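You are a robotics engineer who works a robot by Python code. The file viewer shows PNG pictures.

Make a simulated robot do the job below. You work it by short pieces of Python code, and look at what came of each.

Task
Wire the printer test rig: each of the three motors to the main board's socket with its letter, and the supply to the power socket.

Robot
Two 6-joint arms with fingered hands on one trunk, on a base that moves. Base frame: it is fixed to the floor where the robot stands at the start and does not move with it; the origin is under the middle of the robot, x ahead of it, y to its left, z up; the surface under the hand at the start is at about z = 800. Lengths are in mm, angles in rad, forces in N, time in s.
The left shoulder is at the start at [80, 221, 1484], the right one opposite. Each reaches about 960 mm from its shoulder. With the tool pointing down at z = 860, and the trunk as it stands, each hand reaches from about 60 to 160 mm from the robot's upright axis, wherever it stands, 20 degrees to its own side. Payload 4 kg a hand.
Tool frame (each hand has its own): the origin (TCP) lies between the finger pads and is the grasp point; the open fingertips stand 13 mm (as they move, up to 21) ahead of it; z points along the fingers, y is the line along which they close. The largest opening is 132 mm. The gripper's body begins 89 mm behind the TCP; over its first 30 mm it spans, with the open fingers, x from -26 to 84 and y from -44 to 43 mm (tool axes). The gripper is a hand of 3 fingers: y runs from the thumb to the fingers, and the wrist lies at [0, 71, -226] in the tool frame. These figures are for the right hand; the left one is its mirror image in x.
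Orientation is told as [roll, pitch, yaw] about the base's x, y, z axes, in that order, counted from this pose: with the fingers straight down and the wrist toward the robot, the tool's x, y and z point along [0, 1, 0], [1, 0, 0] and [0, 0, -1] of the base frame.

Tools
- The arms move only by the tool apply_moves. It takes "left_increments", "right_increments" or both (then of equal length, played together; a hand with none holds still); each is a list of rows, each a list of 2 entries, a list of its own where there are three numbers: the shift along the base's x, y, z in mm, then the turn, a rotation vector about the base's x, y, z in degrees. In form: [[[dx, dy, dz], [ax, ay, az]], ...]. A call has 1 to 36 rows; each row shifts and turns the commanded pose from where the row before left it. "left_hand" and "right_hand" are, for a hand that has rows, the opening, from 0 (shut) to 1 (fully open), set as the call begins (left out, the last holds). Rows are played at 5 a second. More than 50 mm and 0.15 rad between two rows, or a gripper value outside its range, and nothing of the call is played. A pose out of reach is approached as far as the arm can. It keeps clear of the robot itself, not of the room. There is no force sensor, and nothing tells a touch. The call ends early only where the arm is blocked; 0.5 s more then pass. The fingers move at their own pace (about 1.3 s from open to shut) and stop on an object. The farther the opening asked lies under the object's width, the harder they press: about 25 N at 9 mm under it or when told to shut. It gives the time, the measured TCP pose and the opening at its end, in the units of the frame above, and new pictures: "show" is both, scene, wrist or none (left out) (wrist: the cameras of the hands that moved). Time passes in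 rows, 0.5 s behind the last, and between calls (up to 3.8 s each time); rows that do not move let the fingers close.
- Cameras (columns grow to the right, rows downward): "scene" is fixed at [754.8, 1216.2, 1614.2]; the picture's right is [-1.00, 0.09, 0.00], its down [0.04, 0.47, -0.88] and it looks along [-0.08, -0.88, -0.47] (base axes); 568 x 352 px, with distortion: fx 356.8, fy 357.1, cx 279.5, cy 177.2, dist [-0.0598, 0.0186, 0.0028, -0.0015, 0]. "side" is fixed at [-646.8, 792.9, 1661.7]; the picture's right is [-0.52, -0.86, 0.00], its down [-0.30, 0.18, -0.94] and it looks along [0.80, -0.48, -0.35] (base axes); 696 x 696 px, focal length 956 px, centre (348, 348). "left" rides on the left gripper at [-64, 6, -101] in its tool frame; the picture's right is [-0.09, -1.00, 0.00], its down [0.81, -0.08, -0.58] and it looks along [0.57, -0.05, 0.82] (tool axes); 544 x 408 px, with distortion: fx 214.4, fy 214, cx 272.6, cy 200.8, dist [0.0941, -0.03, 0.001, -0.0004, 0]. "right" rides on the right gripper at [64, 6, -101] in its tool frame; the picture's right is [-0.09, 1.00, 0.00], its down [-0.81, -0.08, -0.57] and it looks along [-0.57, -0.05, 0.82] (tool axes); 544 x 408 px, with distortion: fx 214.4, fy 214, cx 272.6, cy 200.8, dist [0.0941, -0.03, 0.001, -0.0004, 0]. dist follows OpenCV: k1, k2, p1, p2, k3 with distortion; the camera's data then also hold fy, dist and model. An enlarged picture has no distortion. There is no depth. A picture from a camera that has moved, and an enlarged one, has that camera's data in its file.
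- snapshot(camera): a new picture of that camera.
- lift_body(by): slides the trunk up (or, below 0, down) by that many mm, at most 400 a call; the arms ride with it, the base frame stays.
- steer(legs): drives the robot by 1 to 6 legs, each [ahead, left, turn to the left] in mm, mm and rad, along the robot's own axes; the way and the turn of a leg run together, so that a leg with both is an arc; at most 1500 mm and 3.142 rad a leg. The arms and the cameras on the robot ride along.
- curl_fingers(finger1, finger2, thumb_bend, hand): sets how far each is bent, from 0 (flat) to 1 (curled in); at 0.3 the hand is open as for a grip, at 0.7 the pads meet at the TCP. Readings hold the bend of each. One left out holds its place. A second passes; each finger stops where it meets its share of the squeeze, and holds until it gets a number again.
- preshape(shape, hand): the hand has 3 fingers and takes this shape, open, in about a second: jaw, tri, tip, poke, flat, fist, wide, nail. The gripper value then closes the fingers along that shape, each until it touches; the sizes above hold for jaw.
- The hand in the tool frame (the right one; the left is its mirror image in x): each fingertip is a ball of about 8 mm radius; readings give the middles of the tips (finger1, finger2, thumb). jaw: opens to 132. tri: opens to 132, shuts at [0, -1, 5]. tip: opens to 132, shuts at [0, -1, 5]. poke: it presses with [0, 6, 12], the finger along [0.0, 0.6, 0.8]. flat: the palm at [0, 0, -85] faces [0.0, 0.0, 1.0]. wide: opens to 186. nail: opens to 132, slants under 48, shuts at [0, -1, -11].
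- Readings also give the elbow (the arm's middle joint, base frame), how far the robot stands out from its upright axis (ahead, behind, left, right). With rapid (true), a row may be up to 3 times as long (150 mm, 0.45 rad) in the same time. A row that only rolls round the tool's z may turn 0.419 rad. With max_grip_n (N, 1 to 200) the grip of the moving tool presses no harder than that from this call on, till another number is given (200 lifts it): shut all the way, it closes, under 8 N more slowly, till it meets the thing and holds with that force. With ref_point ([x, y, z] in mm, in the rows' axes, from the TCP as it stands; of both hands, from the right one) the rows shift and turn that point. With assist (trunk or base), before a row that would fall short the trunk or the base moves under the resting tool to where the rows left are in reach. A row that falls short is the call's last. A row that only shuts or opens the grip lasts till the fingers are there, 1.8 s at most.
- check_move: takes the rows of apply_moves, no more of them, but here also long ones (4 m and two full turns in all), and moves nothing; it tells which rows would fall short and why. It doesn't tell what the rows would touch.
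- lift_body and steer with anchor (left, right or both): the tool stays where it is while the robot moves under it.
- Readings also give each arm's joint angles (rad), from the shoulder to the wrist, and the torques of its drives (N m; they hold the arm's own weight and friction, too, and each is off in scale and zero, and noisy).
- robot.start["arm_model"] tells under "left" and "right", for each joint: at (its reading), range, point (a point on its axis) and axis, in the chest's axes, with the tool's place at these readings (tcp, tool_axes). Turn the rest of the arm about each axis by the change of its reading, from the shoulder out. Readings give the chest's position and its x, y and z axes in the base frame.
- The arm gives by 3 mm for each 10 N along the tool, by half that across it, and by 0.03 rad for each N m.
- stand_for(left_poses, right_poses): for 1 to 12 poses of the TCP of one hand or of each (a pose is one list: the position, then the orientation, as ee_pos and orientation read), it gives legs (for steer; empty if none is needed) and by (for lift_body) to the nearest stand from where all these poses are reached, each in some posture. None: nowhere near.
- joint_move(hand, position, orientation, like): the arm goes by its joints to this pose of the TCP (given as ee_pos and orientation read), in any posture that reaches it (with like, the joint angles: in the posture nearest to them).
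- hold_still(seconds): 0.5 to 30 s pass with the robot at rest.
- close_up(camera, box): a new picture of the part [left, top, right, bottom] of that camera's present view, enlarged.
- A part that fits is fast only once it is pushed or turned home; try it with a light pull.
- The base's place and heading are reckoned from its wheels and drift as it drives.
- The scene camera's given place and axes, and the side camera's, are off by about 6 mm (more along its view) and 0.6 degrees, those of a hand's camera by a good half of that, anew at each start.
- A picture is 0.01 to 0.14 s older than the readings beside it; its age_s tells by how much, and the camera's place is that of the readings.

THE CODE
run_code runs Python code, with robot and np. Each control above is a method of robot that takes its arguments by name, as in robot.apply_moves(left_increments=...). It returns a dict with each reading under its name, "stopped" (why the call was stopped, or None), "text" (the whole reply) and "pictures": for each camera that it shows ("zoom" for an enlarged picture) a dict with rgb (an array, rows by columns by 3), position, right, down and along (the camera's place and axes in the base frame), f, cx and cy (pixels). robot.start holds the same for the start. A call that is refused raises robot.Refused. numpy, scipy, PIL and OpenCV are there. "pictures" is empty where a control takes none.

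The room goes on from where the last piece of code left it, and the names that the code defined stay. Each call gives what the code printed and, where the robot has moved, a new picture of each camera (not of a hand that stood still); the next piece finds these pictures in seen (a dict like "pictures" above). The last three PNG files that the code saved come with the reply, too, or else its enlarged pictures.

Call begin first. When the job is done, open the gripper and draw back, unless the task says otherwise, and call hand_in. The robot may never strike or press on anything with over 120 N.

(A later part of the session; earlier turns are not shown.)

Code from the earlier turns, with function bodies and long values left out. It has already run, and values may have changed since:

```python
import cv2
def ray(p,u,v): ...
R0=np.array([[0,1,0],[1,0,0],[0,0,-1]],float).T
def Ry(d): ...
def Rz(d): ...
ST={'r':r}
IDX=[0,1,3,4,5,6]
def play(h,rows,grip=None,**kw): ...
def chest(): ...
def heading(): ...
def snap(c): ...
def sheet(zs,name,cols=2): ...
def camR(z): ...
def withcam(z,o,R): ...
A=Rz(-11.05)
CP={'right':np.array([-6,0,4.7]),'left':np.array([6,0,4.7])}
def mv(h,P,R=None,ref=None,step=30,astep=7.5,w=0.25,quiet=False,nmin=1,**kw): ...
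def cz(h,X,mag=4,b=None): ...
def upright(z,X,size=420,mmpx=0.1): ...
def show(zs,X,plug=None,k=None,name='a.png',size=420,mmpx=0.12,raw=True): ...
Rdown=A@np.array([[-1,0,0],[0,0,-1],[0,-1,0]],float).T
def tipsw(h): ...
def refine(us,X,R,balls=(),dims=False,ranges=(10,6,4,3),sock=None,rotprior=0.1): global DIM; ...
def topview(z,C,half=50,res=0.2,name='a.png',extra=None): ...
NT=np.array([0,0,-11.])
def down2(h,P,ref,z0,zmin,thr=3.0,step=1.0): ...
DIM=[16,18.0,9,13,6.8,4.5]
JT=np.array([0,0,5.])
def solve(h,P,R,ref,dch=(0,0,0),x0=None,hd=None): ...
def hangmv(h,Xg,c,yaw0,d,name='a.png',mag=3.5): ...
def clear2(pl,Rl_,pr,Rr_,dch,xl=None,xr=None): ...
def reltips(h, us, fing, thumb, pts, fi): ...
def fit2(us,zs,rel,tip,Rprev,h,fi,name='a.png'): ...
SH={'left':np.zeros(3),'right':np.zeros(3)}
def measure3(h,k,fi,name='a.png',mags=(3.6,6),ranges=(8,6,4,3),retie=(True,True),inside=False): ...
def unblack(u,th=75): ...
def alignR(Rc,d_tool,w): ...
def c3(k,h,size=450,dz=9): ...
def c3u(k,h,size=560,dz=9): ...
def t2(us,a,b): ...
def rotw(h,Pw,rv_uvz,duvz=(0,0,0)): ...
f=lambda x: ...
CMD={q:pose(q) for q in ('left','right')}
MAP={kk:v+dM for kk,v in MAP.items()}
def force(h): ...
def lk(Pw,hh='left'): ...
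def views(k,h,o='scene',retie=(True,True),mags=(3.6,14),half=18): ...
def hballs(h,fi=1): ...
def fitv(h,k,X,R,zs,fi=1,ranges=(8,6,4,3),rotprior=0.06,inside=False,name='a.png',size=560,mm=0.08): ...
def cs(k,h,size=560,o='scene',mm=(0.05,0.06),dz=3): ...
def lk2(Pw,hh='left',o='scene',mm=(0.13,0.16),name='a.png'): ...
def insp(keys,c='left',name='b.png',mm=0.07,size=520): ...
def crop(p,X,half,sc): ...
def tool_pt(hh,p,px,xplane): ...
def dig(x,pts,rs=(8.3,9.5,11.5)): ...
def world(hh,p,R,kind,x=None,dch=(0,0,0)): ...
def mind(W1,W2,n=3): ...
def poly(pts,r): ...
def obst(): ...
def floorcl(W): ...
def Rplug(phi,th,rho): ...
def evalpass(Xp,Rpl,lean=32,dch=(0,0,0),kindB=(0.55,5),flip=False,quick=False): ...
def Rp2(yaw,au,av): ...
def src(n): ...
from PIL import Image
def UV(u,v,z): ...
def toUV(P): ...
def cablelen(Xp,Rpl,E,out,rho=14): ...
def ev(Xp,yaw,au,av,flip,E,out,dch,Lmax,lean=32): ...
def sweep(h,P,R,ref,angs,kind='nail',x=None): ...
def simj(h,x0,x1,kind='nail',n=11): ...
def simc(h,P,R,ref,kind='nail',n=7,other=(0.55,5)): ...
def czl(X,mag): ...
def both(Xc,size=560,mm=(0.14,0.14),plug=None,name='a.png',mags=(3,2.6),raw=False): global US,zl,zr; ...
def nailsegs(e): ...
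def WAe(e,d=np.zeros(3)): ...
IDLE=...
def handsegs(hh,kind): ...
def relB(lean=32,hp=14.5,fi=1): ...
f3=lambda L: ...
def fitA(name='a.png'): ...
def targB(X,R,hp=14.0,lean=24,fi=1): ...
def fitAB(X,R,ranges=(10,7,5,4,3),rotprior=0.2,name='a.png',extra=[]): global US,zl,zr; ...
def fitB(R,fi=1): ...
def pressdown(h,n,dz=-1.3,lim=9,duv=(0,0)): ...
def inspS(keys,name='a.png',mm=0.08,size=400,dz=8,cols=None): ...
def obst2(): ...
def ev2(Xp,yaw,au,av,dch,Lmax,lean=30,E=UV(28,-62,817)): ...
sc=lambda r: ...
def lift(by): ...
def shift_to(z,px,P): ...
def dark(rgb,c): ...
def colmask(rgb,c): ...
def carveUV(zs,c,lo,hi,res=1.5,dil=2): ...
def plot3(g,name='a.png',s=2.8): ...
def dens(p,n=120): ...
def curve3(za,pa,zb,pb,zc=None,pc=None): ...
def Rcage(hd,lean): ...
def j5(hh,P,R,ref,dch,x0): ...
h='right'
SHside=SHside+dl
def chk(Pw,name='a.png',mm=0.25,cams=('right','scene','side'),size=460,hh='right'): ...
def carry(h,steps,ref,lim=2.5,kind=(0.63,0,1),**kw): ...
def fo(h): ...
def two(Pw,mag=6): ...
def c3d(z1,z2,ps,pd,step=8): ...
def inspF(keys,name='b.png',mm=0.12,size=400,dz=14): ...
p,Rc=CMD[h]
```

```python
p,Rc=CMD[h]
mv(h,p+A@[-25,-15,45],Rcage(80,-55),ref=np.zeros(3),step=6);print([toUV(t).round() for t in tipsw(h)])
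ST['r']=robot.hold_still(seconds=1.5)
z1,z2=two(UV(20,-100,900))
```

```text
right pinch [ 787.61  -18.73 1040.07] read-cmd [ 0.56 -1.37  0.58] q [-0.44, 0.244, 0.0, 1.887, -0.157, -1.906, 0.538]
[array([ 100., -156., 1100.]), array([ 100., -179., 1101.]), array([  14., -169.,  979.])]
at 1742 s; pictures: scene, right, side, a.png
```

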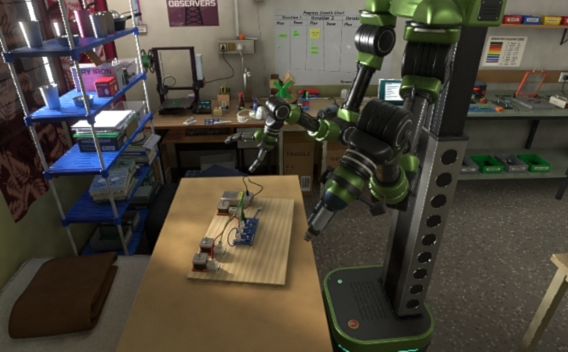

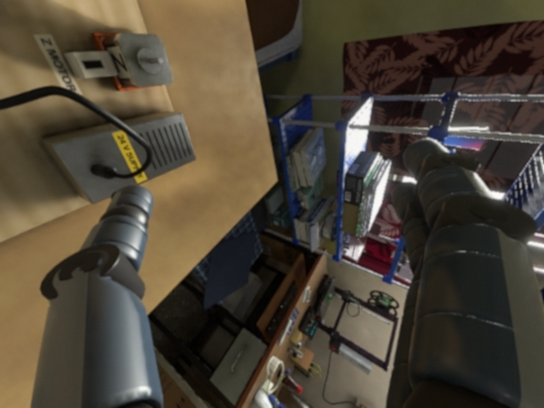

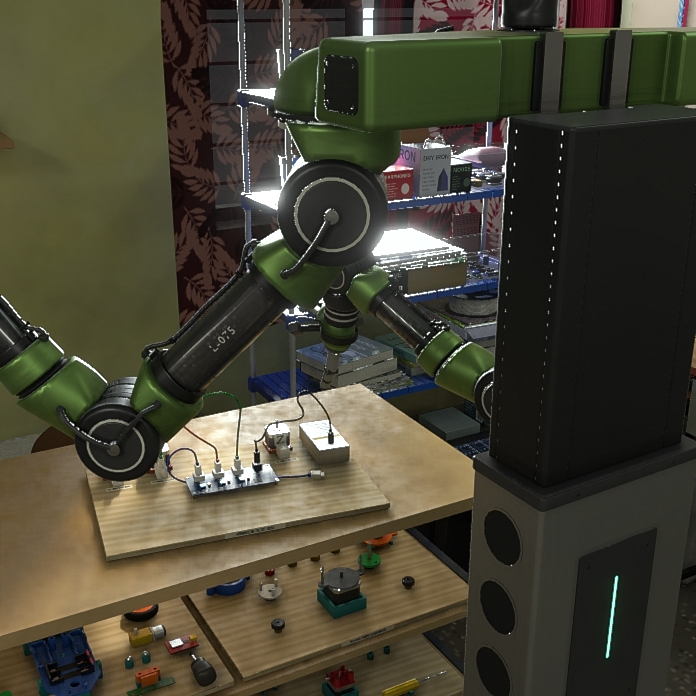

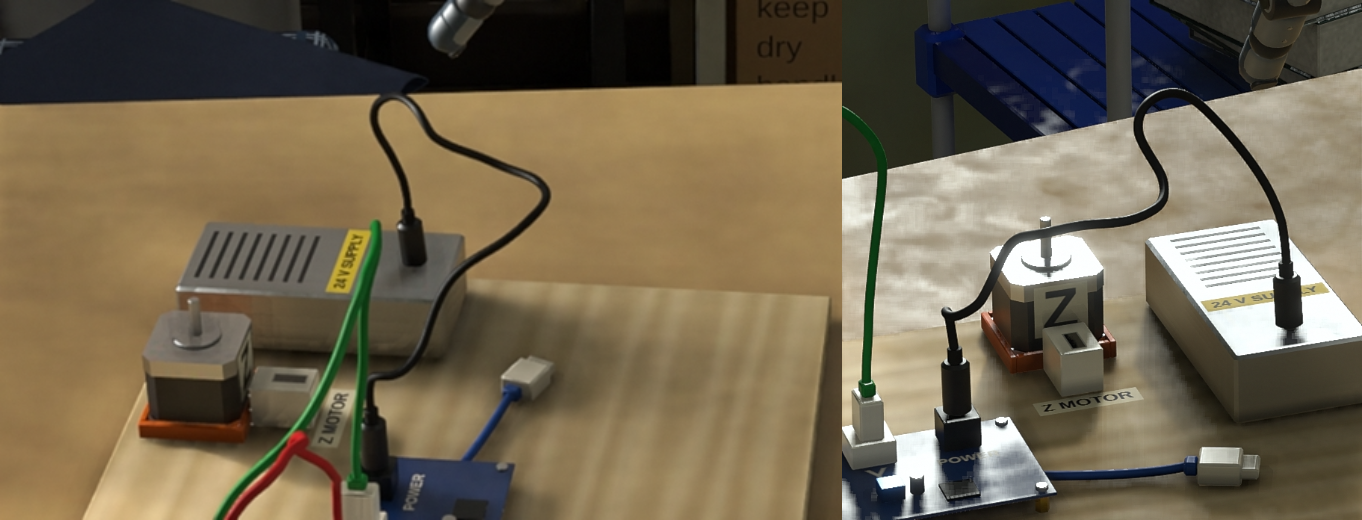

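```python
ps=[(408,210),(404,180),(390,150),(376,125),(380,103),(395,96),(414,106),(430,133),(460,150),(500,165),(535,178),(547,194),(535,215),(500,243),(465,265),(442,295),(430,330),(412,362),(392,377),(371,379),(372,408)]
pd=[(1286,262),(1280,220),(1258,170),(1228,128),(1198,99),(1170,91),(1146,103),(1139,130),(1152,158),(1164,185),(1155,208),(1125,219),(1080,226),(1040,231),(1010,245),(997,272),(980,302),(958,315),(947,312),(953,347)]
cv=c3d(z1,z2,ps,pd,8);BL=[UV(*q) for q in cv[::8]]
```

```text
[  43. -187.  874.] 1.5 0
[  46. -186.  895.] 1.0 21
[  49. -179.  912.] 1.1 39
[  51. -170.  930.] 0.8 60
[  42. -156.  948.] 0.2 84
[  37. -138.  961.] 3.0 107
[  23. -121.  964.] 0.6 129
[  12. -118.  951.] 0.5 147
[  -3. -119.  942.] 0.1 165
[ -22. -111.  940.] 0.6 185
[-36. -92. 944.] 0.7 209
[-36. -74. 944.] 0.2 227
[-26. -59. 938.] 0.4 246
[-12. -55. 929.] 0.5 263
[  0. -53. 916.] 0.9 281
[  6. -46. 900.] 0.2 299
[ 13. -35. 889.] 0.3 316
[ 27. -36. 880.] 0.2 333
at 1742 s; pictures: none, as the robot has not moved
```

```python
_ob=globals().get('_ob',obst2)
def obst2():
    O=_ob();O['black']=poly(BL,2.5);return O
R_=Rcage(70,-45)
if simc(h,UV(-60,-190,1030),R_,JT,kind=(0.3,50,1),n=3):
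    mv(h,UV(-60,-190,1030),R_,ref=JT,step=20,grip=0.3)
R_=Rcage(66,-25)
if simc(h,UV(-100,-150,880),R_,JT,kind=(0.55,14,1),n=5):
    mv(h,UV(-100,-150,880),R_,ref=JT,step=20)
    ST['r']=robot.preshape(shape='nail',hand='right');r=play(h,[[[0,0,0],[0,0,0]]]*5,grip=0.22)
Pw=UV(-22,-130,820)
zr=cz('right',Pw,4);z1=cz('scene',Pw-SH['scene'],22);z1=withcam(z1,z1['position']+SH['scene'],camR(z1));z2=cz('side',Pw-SHside,24);z2=withcam(z2,z2['position']+SHside,camR(z2))
us=[upright(z,Pw,450,0.13) for z in (zr,z1,z2)];sheet(us,'a.png',3)
```

```text
0.5 None
0.25 [-0.48  0.21  1.85 -0.08 -1.96  0.67] rig 37.4 ('th', 'black') other 321.3 ('upper', 'upper') floor 161.2 th
0.5 [-0.51  0.18  1.82  0.01 -1.99  0.8 ] rig 25.9 ('f1', 'black') other 321.7 ('upper', 'upper') floor 124.2 th
0.75 [-0.53  0.15  1.76  0.12 -1.99  0.93] rig 26.4 ('f1', 'black') other 322.1 ('upper', 'upper') floor 86.8 th
1.0 [-0.55  0.13  1.7   0.23 -1.97  1.04] rig 49.7 ('f1', 'black') other 322.6 ('upper', 'upper') floor 49.6 th
right pinch [638.02  29.58 880.45] read-cmd [0.72 1.19 0.67] q [-0.553, 0.12, 0.0, 1.71, 0.232, -1.967, 1.038]
at 1749 s; pictures: scene, right, side, a.png
```

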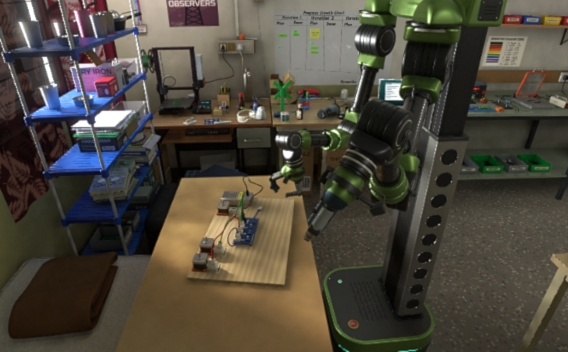

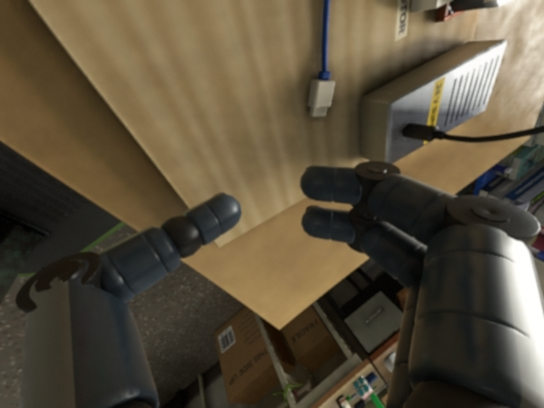

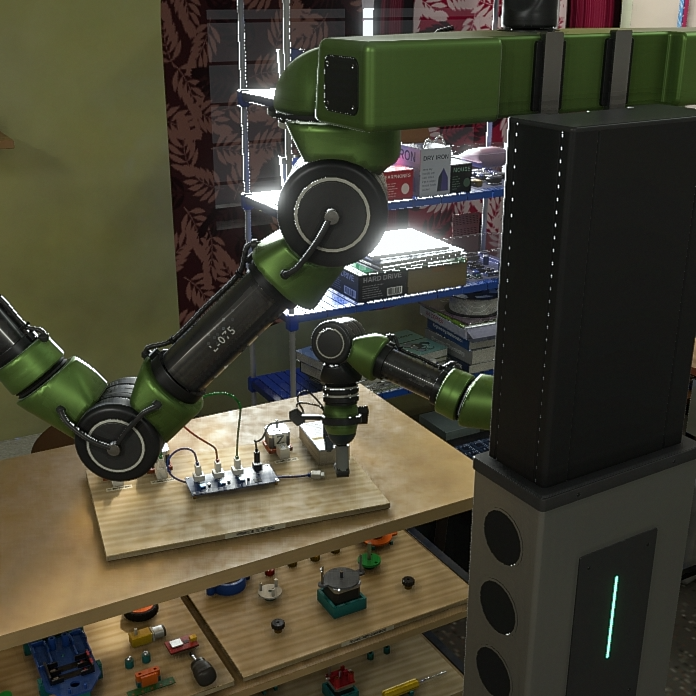

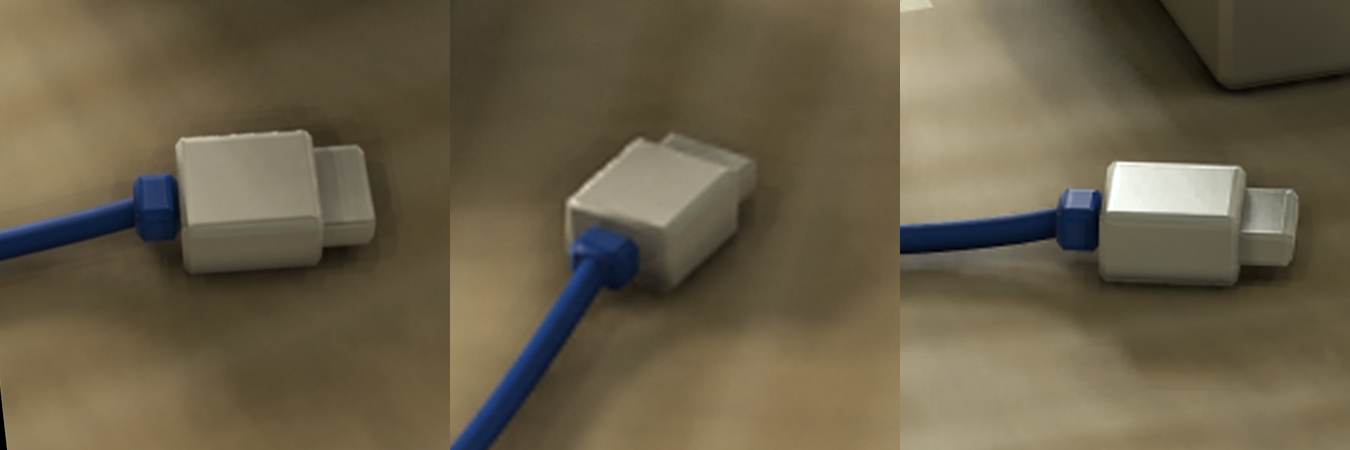

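```python
hd=58;Rg=(Rz(hd+90)@Rz(180)@R0)@np.array([[0,-1,0],[1,0,0],[0,0,1.]])
o,d=ray(us[0],316,190);Xg=o+d*((817.8-o[2])/d[2])
X4,R4=refine([upright(zr,Pw,500,0.11)],Xg,Rg,ranges=(16,12,8,5,4,3),rotprior=0.3)
o=zr['position'];X4=o+(X4-o)*((817.8-o[2])/(X4[2]-o[2]));hd=np.degrees(np.arctan2(-R4[1,1],-R4[0,1]));print(toUV(X4),R4[:,1],R4[:,0],hd)
show([zr,z1,z2],X4-R4[:,1]*6,(X4,R4),None,'a.png',420,0.12,raw=False)
Pg=X4-R4[:,1]*9
for ln in (0,-10):
  for dh in (0,):
    R_=Rcage(hd+dh,ln);x=solve(h,[Pg[0],Pg[1],820],R_,NT);W=world(h,np.array([Pg[0],Pg[1],820])-R_@NT,R_,'nail',x);W.update({n:[(np.array([Pg[0],Pg[1],820])-R_@NT+R_@a,np.array([Pg[0],Pg[1],820])-R_@NT+R_@b,r) for a,b,r in v] for n,v in nailsegs(10).items() if n in('f1','f2','th')});print(ln,x,f3(mind(W,obst2(),6)))
```

```text
edges [145] median res px 0.35 
[ -21.63 -143.98  817.8 ] [-0.57 -0.82  0.02] [ 0.82 -0.57 -0.1 ] 55.452391874546755
0 [-0.3   0.57  0.78  0.54 -1.81  0.91] [(-19.2, 'neck', 'black'), (-14.2, 'palm', 'black'), (-10.2, 'cam', 'black'), (-9.8, 'f2', 'sup'), (0.1, 'f1', 'sup'), (3.3, 'f2', 'supbarrel')]
-10 [-0.36  0.47  0.99  0.43 -1.76  0.97] [(-19.5, 'neck', 'black'), (-14.6, 'palm', 'black'), (-13.7, 'cam', 'black'), (-4.5, 'f2', 'sup'), (2.6, 'f1', 'sup'), (10.4, 'f2', 'supbarrel')]
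at 1749 s; pictures: a.png
```

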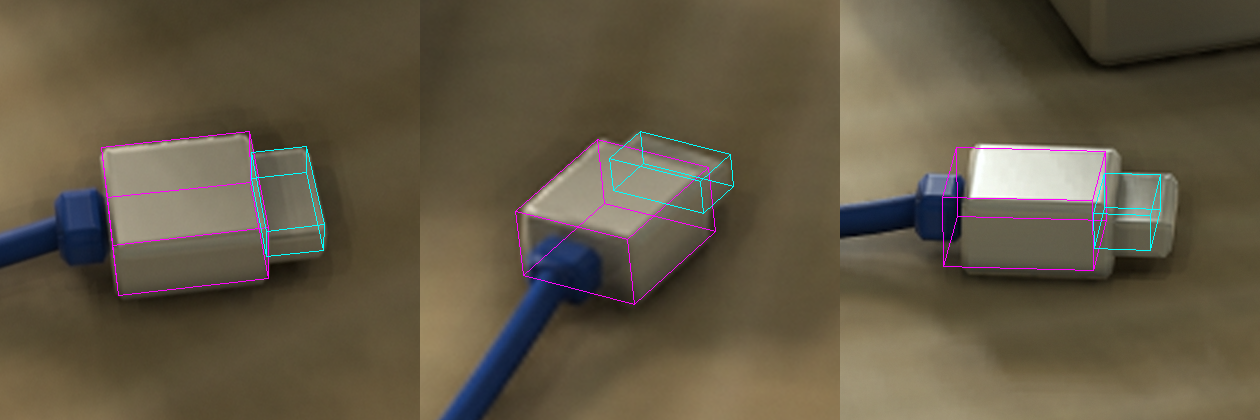

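```python
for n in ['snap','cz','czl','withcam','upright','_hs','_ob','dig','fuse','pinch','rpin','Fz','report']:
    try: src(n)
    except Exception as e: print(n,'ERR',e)
print('NT',NT,'JT',JT,'CP',CP,'DIM',DIM,'IDLE',IDLE)
print('X4',toUV(X4),R4,'Pg',toUV(Pg),'hd',hd)
print(CMD['right'][0],ST['r']['right_joint angles'],chest(),heading())
z1,z2=two(UV(0,-80,850),5)
zr=snap('right');Image.fromarray(cv2.resize(zr['rgb'],None,fx=2,fy=2,interpolation=cv2.INTER_CUBIC)).save('b.png')
```

```text
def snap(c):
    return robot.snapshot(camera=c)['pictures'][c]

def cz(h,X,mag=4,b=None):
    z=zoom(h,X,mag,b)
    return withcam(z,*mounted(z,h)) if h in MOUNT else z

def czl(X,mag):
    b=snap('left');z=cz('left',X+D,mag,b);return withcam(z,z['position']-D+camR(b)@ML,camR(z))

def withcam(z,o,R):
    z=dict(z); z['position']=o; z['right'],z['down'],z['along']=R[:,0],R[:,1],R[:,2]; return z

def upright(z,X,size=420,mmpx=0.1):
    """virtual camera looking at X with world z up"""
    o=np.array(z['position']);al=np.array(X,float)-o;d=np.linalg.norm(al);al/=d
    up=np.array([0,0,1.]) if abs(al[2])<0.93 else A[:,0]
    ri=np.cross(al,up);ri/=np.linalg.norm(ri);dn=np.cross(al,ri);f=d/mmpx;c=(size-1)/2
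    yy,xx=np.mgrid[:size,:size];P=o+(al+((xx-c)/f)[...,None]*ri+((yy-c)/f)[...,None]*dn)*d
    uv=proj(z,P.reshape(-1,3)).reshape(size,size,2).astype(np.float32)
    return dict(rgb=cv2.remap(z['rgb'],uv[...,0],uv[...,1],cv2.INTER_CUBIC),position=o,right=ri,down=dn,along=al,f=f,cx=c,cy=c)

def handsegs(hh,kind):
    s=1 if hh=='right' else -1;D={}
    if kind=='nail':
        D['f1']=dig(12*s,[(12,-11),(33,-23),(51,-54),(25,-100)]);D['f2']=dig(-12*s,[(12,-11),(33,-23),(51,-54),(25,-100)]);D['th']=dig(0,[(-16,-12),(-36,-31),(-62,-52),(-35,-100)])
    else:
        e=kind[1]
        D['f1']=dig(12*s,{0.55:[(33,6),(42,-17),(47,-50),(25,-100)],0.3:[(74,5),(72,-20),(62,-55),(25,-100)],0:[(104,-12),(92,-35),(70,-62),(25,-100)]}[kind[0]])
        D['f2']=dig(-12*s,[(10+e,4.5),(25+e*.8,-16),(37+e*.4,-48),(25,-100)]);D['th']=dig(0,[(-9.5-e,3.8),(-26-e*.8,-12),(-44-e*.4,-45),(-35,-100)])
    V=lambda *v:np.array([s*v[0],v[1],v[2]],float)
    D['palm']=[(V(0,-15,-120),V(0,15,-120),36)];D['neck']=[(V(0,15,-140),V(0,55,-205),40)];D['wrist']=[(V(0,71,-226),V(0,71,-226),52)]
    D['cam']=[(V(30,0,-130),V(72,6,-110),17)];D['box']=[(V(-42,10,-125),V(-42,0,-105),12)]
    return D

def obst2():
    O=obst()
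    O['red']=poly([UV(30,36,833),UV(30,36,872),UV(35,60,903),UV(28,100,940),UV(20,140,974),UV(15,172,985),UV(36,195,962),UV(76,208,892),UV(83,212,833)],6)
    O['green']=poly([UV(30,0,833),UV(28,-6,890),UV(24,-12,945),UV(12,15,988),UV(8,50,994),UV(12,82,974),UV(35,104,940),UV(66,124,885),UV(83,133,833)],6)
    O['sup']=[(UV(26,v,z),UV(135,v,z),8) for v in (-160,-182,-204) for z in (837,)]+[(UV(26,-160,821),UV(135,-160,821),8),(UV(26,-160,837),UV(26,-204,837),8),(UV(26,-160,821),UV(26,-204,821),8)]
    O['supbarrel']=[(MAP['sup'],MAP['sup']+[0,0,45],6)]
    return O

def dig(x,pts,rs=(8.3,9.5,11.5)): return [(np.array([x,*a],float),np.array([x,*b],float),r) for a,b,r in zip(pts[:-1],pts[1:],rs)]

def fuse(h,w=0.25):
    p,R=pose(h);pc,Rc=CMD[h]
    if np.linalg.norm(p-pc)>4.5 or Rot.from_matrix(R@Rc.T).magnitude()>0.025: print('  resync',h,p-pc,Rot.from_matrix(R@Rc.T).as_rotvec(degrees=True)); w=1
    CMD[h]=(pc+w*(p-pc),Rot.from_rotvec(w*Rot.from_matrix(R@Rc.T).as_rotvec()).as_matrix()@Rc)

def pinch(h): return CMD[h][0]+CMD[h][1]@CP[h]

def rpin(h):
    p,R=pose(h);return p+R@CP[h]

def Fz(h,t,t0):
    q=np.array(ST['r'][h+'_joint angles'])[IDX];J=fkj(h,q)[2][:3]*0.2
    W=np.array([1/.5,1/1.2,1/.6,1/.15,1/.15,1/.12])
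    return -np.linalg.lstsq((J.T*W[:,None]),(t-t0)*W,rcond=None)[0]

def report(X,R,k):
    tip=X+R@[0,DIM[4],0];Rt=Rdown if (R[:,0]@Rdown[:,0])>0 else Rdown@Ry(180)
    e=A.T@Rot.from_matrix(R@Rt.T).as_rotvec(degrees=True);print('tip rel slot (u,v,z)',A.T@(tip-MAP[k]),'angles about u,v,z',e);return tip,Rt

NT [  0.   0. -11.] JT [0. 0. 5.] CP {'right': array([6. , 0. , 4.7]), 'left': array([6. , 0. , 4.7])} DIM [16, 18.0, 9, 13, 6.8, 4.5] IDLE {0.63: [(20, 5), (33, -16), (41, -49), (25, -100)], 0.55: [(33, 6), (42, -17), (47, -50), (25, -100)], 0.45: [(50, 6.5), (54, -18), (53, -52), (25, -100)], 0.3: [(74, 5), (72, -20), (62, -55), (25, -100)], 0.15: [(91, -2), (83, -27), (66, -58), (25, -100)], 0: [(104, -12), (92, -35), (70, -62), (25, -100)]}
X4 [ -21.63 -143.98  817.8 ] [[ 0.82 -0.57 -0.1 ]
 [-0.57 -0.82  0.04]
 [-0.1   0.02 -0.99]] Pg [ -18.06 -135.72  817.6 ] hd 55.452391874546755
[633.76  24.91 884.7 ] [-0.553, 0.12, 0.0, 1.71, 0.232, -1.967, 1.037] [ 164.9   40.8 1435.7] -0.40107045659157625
at 1749 s; pictures: a.png, b.png
```

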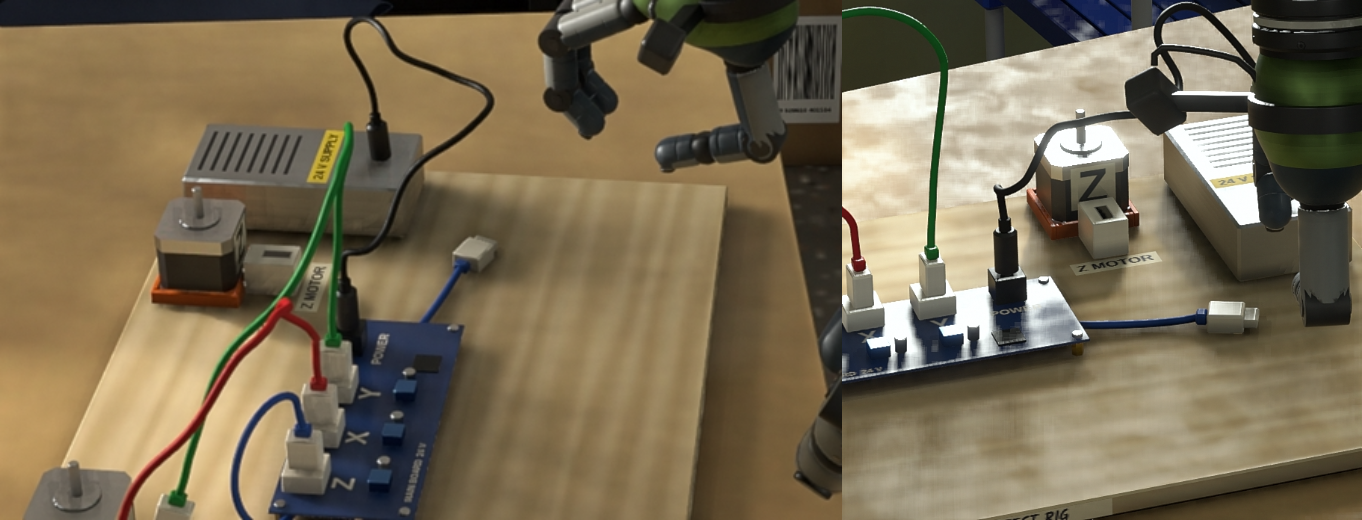

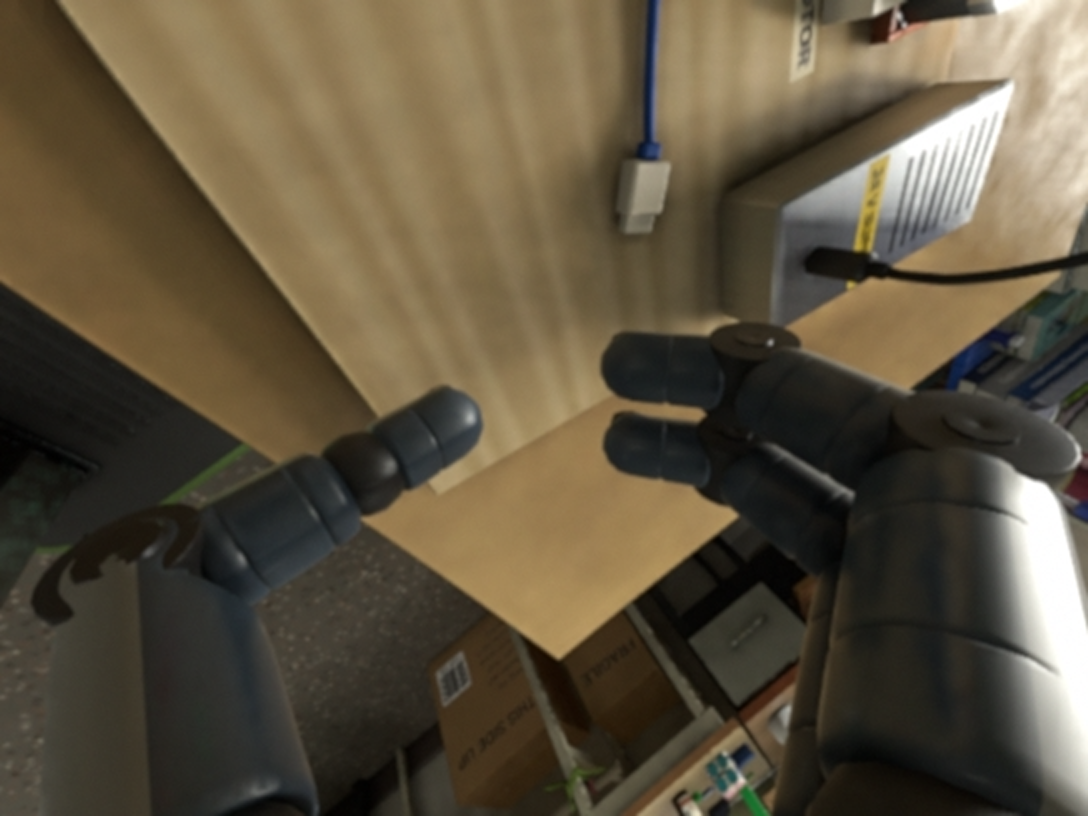

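```python
O=obst2()
print(ST['r']['right_fingertips'],ST['r']['right_opening'])
def nailW(P,R,ef,et):
    Dn=handsegs('right','nail')
    Dn['f1']=nailsegs(ef)['f1'];Dn['f2']=nailsegs(ef)['f2'];Dn['th']=nailsegs(et)['th'];p=P-R@NT
    return {n:[(p+R@a,p+R@b,r) for a,b,r in v] for n,v in Dn.items()}
Os={'sup':O['sup'],'supbarrel':O['supbarrel']}
for dy in (0,10,20):
  for ln in (0,-5):
    for ef in (4,6.5,10):
        R=Rcage(hd+dy,ln);P=Pg.copy();P[2]=819
        print(dy,ln,ef,f3(mind(nailW(P,R,ef,ef),Os,2)))
# insertion geometry
for sgn in (0,1):
  for lean in (24,30,36):
    hb,Rb=relB(lean,14,0);RB=(Rdown@(Ry(180) if sgn else np.eye(3)))@Rb.T;pB=MAP['mZ']-RB@hb
    x=solve('left',pB,RB,np.zeros(3),(0,0,0),np.array([-.2,0.2,1.7,0,-1.5,-1.3]))
    W=world('left',pB,RB,(0,0,0),x)
    print(sgn,lean,None if x is None else x.round(2))
    if lean==30:
        for n,v in W.items():print('  ',n,[toUV(s[0]).round().tolist() for s in v],toUV(v[-1][1]).round().tolist(),v[-1][2])
print(BL and [toUV(b).round().tolist() for b in BL])
```

```text
[[12.4, 21.5, -11.1], [-11.3, 21.5, -10.4], [-0.1, -23.8, -11.6]] 29.3
0 0 4 [(-6.4, 'f2', 'sup'), (1.6, 'f1', 'sup')]
0 0 6.5 [(-7.9, 'f2', 'sup'), (0.9, 'f1', 'sup')]
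0 0 10 [(-10.2, 'f2', 'sup'), (0.0, 'f1', 'sup')]
0 -5 4 [(-3.2, 'f2', 'sup'), (3.4, 'f1', 'sup')]
0 -5 6.5 [(-5.0, 'f2', 'sup'), (2.4, 'f1', 'sup')]
0 -5 10 [(-7.4, 'f2', 'sup'), (1.1, 'f1', 'sup')]
10 0 4 [(-9.6, 'f2', 'sup'), (9.1, 'f1', 'sup')]
10 0 6.5 [(-11.4, 'f2', 'sup'), (8.6, 'f1', 'sup')]
10 0 10 [(-13.7, 'f2', 'sup'), (8.2, 'f1', 'sup')]
10 -5 4 [(-6.5, 'f2', 'sup'), (10.2, 'f1', 'sup')]
10 -5 6.5 [(-8.2, 'f2', 'sup'), (9.5, 'f1', 'sup')]
10 -5 10 [(-10.9, 'f2', 'sup'), (8.7, 'f1', 'sup')]
20 0 4 [(-6.6, 'f2', 'sup'), (16.5, 'f1', 'sup')]
20 0 6.5 [(-7.3, 'f2', 'sup'), (16.3, 'f1', 'sup')]
20 0 10 [(-7.8, 'f2', 'sup'), (16.2, 'f1', 'sup')]
20 -5 4 [(-4.9, 'f2', 'sup'), (17.1, 'f1', 'sup')]
20 -5 6.5 [(-6.0, 'f2', 'sup'), (16.7, 'f1', 'sup')]
20 -5 10 [(-7.2, 'f2', 'sup'), (16.4, 'f1', 'sup')]
0 24 [-0.47  0.61  0.85 -0.53 -1.61 -0.61]
0 30 [-0.48  0.52  0.97 -0.56 -1.56 -0.56]
   f1 [[83.0, -117.0, 847.0], [79.0, -129.0, 869.0], [68.0, -138.0, 900.0]] [37.0, -126.0, 941.0] 11.5
   f2 [[134.0, -184.0, 898.0], [117.0, -173.0, 914.0], [94.0, -153.0, 931.0]] [55.0, -114.0, 951.0] 11.5
   th [[83.0, -94.0, 847.0], [67.0, -79.0, 856.0], [43.0, -63.0, 879.0]] [20.0, -69.0, 929.0] 11.5
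   palm [[18.0, -85.0, 952.0]] [32.0, -111.0, 961.0] 36
   neck [[22.0, -110.0, 978.0]] [7.0, -142.0, 1046.0] 40
   wrist [[3.0, -155.0, 1069.0]] [3.0, -155.0, 1069.0] 52
   cam [[-2.0, -114.0, 953.0]] [-21.0, -141.0, 920.0] 17
   box [[58.0, -84.0, 981.0]] [64.0, -77.0, 961.0] 12
   fore [[-321.0, -59.0, 1131.0]] [4.0, -155.0, 1068.0] 45
   upper [[-532.0, 3.0, 1437.0]] [-321.0, -59.0, 1131.0] 58
0 36 [-0.49  0.45  1.06 -0.59 -1.5  -0.51]
1 24 None
1 30 None
   f1 [[83.0, -94.0, 847.0], [86.0, -82.0, 869.0], [97.0, -73.0, 900.0]] [128.0, -84.0, 941.0] 11.5
   f2 [[32.0, -27.0, 898.0], [48.0, -38.0, 914.0], [71.0, -57.0, 931.0]] [110.0, -97.0, 951.0] 11.5
   th [[83.0, -117.0, 847.0], [98.0, -131.0, 856.0], [122.0, -148.0, 879.0]] [146.0, -142.0, 929.0] 11.5
   palm [[147.0, -125.0, 952.0]] [134.0, -100.0, 961.0] 36
   neck [[144.0, -100.0, 978.0]] [158.0, -68.0, 1046.0] 40
   wrist [[162.0, -55.0, 1069.0]] [162.0, -55.0, 1069.0] 52
   cam [[168.0, -97.0, 953.0]] [186.0, -69.0, 920.0] 17
   box [[107.0, -126.0, 981.0]] [101.0, -134.0, 961.0] 12
1 36 None
[[43.0, -187.0, 874.0], [46.0, -186.0, 895.0], [49.0, -179.0, 912.0], [51.0, -170.0, 930.0], [42.0, -156.0, 948.0], [37.0, -138.0, 961.0], [23.0, -121.0, 964.0], [12.0, -118.0, 951.0], [-3.0, -119.0, 942.0], [-22.0, -111.0, 940.0], [-36.0, -92.0, 944.0], [-36.0, -74.0, 944.0], [-26.0, -59.0, 938.0], [-12.0, -55.0, 929.0], [0.0, -53.0, 916.0], [6.0, -46.0, 900.0], [13.0, -35.0, 889.0], [27.0, -36.0, 880.0]]
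at 1749 s; pictures: none, as the robot has not moved
```

```python
TH=np.array([0,-9.2,-11.8])
Pt=Pg.copy();Pt[2]=830.5
x0=np.array(ST['r']['right_joint angles'])[IDX]
for hd_ in (66,80,95,110):
  for ln in (-10,-15,-20,-25):
    R=Rcage(hd_,ln);o=[]
    for dd in ((0,0),(-45,8)):
        P=Pt+A@[dd[0],dd[1],0];x=solve('right',P,R,TH,x0=x0)
        if x is None:o.append(None);continue
        p=P-R@TH;W={n:[(p+R@a,p+R@b,r) for a,b,r in v] for n,v in nailsegs(-6).items()}
        o.append((x[4].round(2),f3(mind(W,Os,1)),f3(mind(W,{'black':O['black']},1))))
    print(hd_,ln,o)
```

```text
66 -10 [(np.float64(-1.85), [(0.4, 'f2', 'sup')], [(-18.7, 'palm', 'black')]), (np.float64(-1.89), [(41.6, 'f2', 'sup')], [(1.2, 'cam', 'black')])]
66 -15 [(np.float64(-1.82), [(3.5, 'f2', 'sup')], [(-16.8, 'cam', 'black')]), (np.float64(-1.85), [(45.1, 'f2', 'sup')], [(8.0, 'palm', 'black')])]
66 -20 [(np.float64(-1.78), [(6.8, 'f2', 'sup')], [(-16.0, 'cam', 'black')]), (np.float64(-1.81), [(47.9, 'f2', 'sup')], [(14.5, 'palm', 'black')])]
66 -25 [(np.float64(-1.73), [(10.1, 'f2', 'sup')], [(-10.7, 'palm', 'black')]), (np.float64(-1.76), [(50.6, 'f2', 'sup')], [(21.1, 'palm', 'black')])]
80 -10 [(np.float64(-1.91), [(2.0, 'f2', 'sup')], [(-19.8, 'palm', 'black')]), (np.float64(-1.96), [(40.8, 'f2', 'sup')], [(0.8, 'palm', 'black')])]
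80 -15 [(np.float64(-1.88), [(4.5, 'f2', 'sup')], [(-16.1, 'cam', 'black')]), (np.float64(-1.92), [(43.9, 'f2', 'sup')], [(8.8, 'palm', 'black')])]
80 -20 [(np.float64(-1.83), [(7.3, 'f2', 'sup')], [(-11.1, 'palm', 'black')]), (np.float64(-1.87), [(46.4, 'f2', 'sup')], [(16.7, 'palm', 'black')])]
80 -25 [(np.float64(-1.78), [(10.2, 'f2', 'sup')], [(-6.0, 'palm', 'black')]), (np.float64(-1.81), [(49.0, 'f2', 'sup')], [(24.7, 'palm', 'black')])]
95 -10 [(np.float64(-1.95), [(8.5, 'f2', 'sup')], [(-20.9, 'palm', 'black')]), None]
95 -15 [(np.float64(-1.92), [(10.0, 'f2', 'sup')], [(-14.4, 'palm', 'black')]), (np.float64(-1.97), [(46.0, 'f2', 'sup')], [(9.3, 'palm', 'black')])]
95 -20 [(np.float64(-1.87), [(11.4, 'f2', 'sup')], [(-8.0, 'palm', 'black')]), (np.float64(-1.91), [(48.0, 'f2', 'sup')], [(18.4, 'palm', 'black')])]
95 -25 [(np.float64(-1.82), [(12.7, 'f2', 'sup')], [(-1.5, 'palm', 'black')]), (np.float64(-1.85), [(50.2, 'f2', 'sup')], [(27.5, 'palm', 'black')])]
110 -10 [(np.float64(-1.96), [(15.4, 'f2', 'sup')], [(-21.8, 'palm', 'black')]), None]
110 -15 [(np.float64(-1.93), [(15.6, 'f2', 'sup')], [(-13.7, 'palm', 'black')]), (np.float64(-1.99), [(51.2, 'f2', 'sup')], [(9.6, 'palm', 'black')])]
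110 -20 [(np.float64(-1.89), [(16.0, 'f2', 'sup')], [(-5.6, 'palm', 'black')]), (np.float64(-1.94), [(52.6, 'f2', 'sup')], [(19.2, 'palm', 'black')])]
110 -25 [(np.float64(-1.83), [(16.4, 'f2', 'sup')], [(2.4, 'palm', 'black')]), (np.float64(-1.87), [(54.1, 'f2', 'sup')], [(28.7, 'palm', 'black')])]
at 1749 s; pictures: none, as the robot has not moved
```

```python
h='right'
play(h,[[[0,0,0],[0,0,0]]],grip=0.02);print(ST['r']['right_fingertips'])
TH=np.array(ST['r']['right_fingertips'][2])
R=Rcage(90,-25)
P1=UV(-60,-140,852);P2=Pt+[0,0,14]
if simc(h,P1,R,TH,n=4):
    mv(h,P1,R,ref=TH,step=12,astep=4)
    mv(h,P2,R,ref=TH,step=8,astep=4)
chk(Pg+[0,0,8],mm=0.22)
```

```text
[[12.3, 9.0, -10.7], [-12.5, 8.7, -10.4], [-0.1, -9.9, -11.5]]
0.33 [-0.52  0.16  1.61  0.2  -1.96  0.85] rig 30.5 ('f1', 'black') other 322.0 ('upper', 'upper') floor 54.2 th
0.67 [-0.49  0.2   1.53  0.16 -1.94  0.67] rig 14.8 ('f1', 'black') other 321.5 ('upper', 'upper') floor 41.2 th
1.0 [-0.47  0.24  1.44  0.12 -1.91  0.49] rig 10.8 ('f1', 'black') other 320.9 ('upper', 'upper') floor 28.3 th
right pinch [692.51  31.63 841.38] read-cmd [ 0.08 -1.11 -0.46] q [-0.471, 0.229, 0.0, 1.457, 0.122, -1.925, 0.485]
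right pinch [734.18  27.98 834.15] read-cmd [-1.2   0.02  0.64] q [-0.431, 0.328, 0.0, 1.295, 0.105, -1.861, 0.436]
at 1754 s; pictures: scene, right, side, a.png
```

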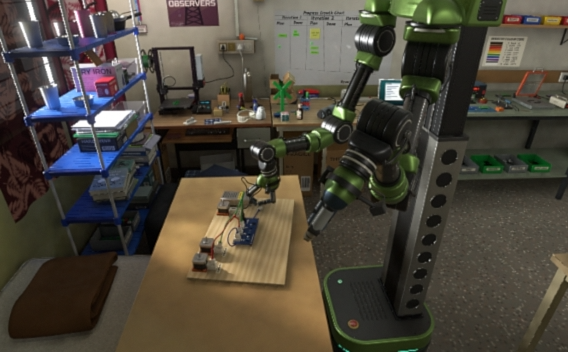

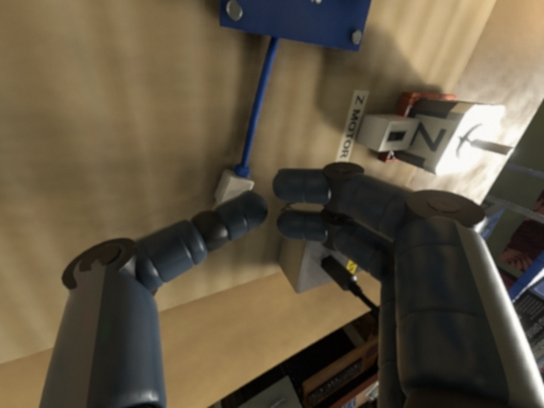

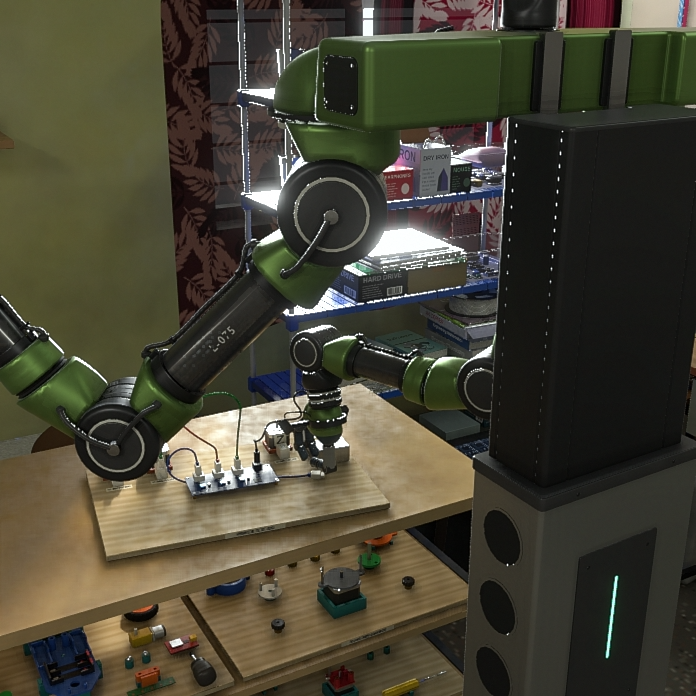

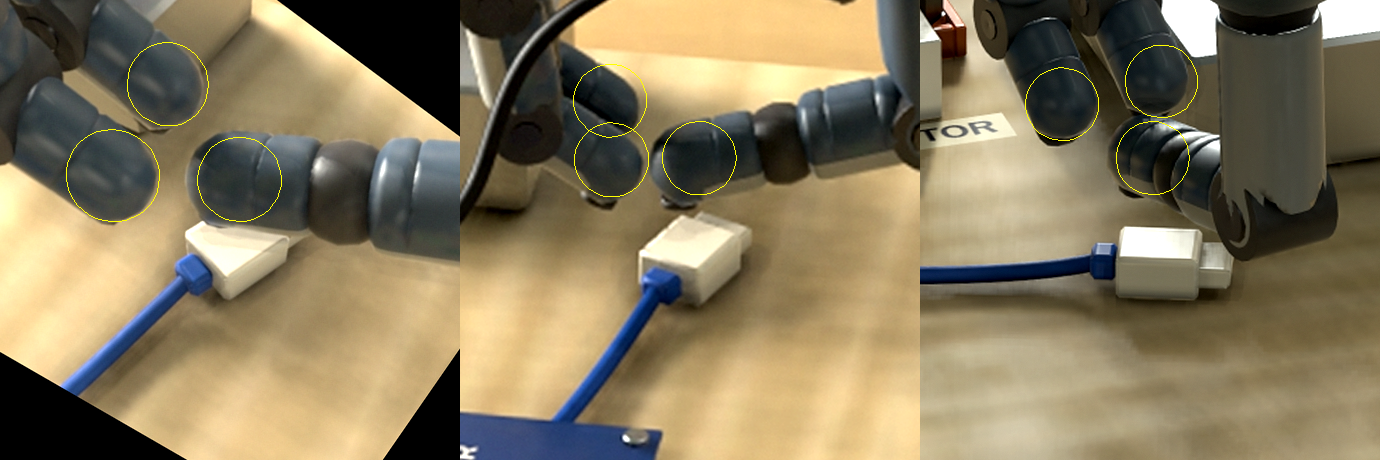

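```python
Pq=Pt+A@[8,1,0]
mv(h,Pq+[0,0,10],ref=TH,step=5,quiet=True)
zz=down2(h,Pq,TH,836,828,thr=2.0,step=1.0)
chk(Pg+[0,0,8],mm=0.16)
```

```text
z 835.0 F [-0.29 -0.1   0.39]
z 834.0 F [-0.54  0.02 -0.1 ]
z 833.0 F [-0.74  0.36 -0.27]
z 832.0 F [-0.27 -0.11  0.76]
z 831.0 F [ 0.1   0.01 -0.62]
z 830.0 F [-0.01 -0.01  1.23]
z 829.0 F [-0.72 -0.4   3.  ]
at 1760 s; pictures: scene, right, side, a.png
```

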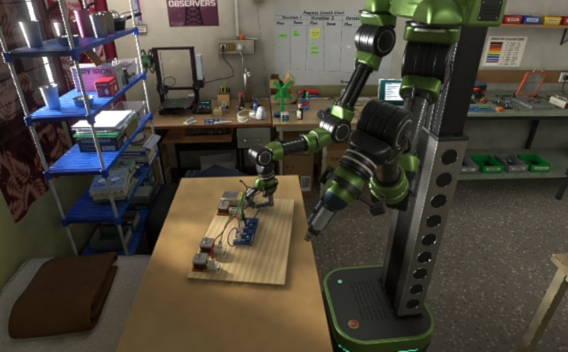

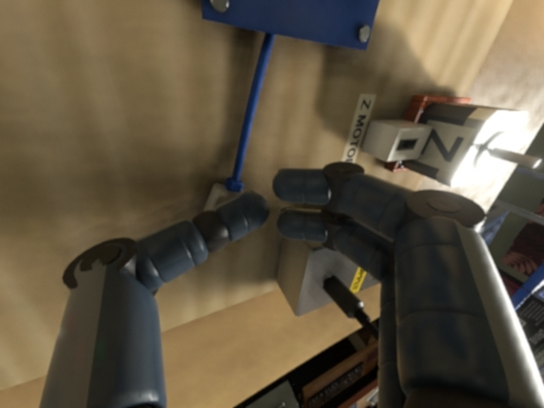

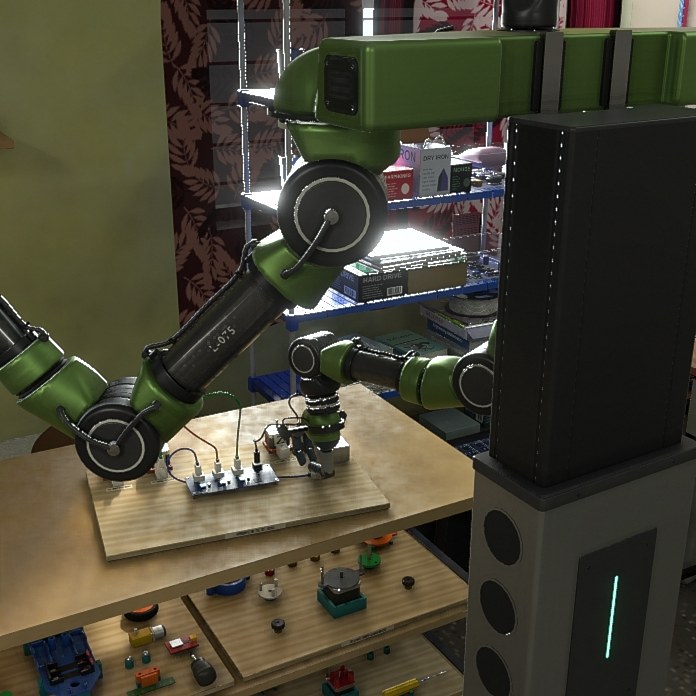

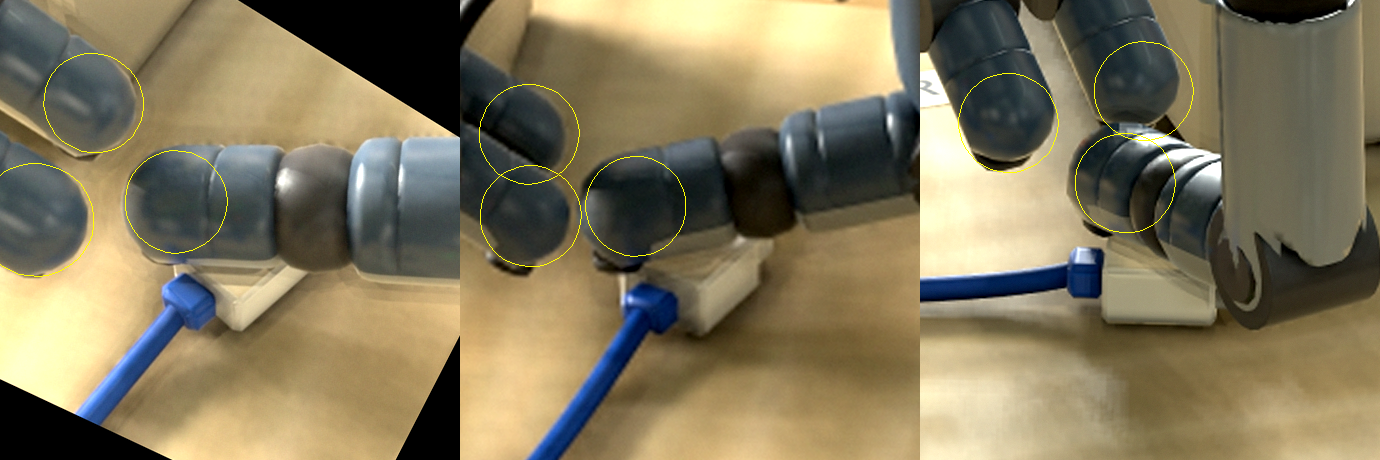

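```python
Pq[2]=829.3
mv(h,Pq+A@[-20,2,0],ref=TH,step=3,w=0,quiet=True)
chk(Pg+A@[-20,2,8],mm=0.16)
```

```text
at 1762 s; pictures: scene, right, side, a.png
```

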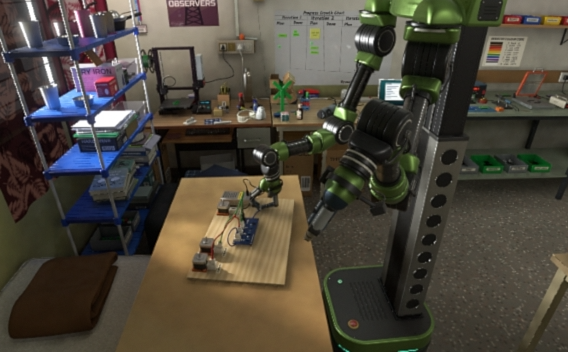

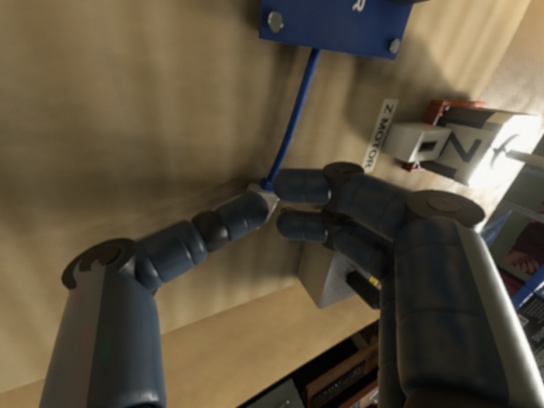

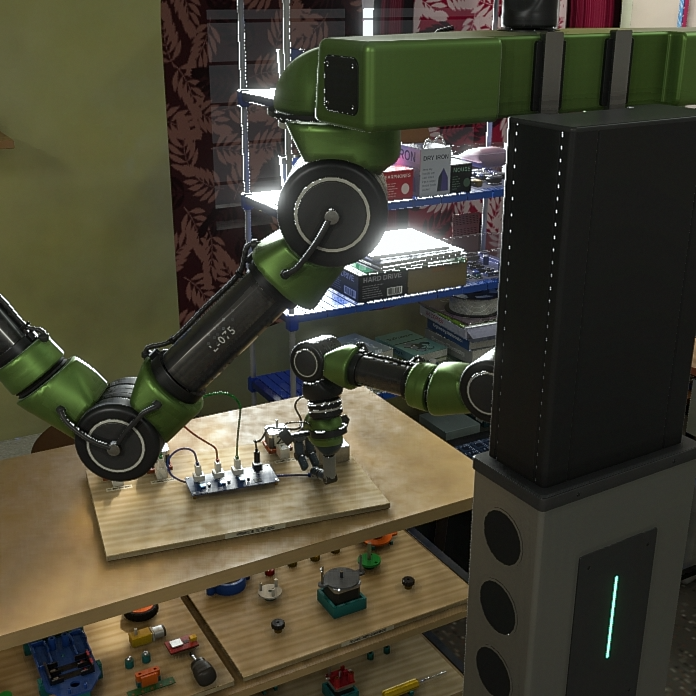

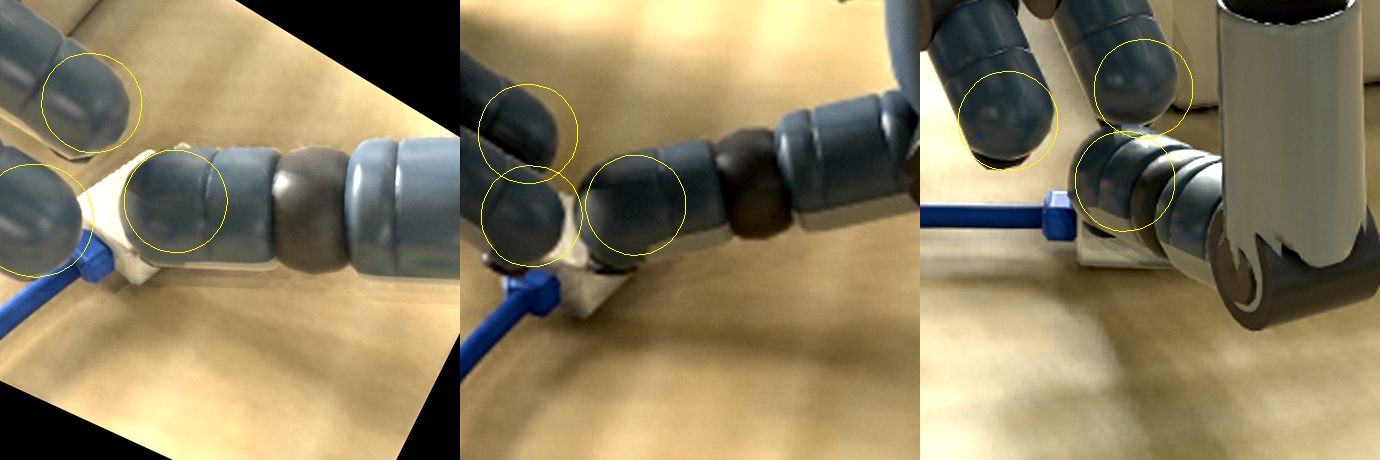

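```python
mv(h,Pq+A@[-20,2,8],ref=TH,step=3,w=0,quiet=True)
mv(h,Pq+A@[-45,0,26],ref=TH,step=8,quiet=True)
chk(Pg+A@[-8,2,4],mm=0.16)
zr=cz('right',Pg+A@[-5,0,0],2.5);topview(zr,np.r_[(Pg+A@[0,10,0])[:2],822.3],half=60,res=0.15,name='b.png');
```

```text
at 1764 s; pictures: scene, right, side, a.png, b.png
```

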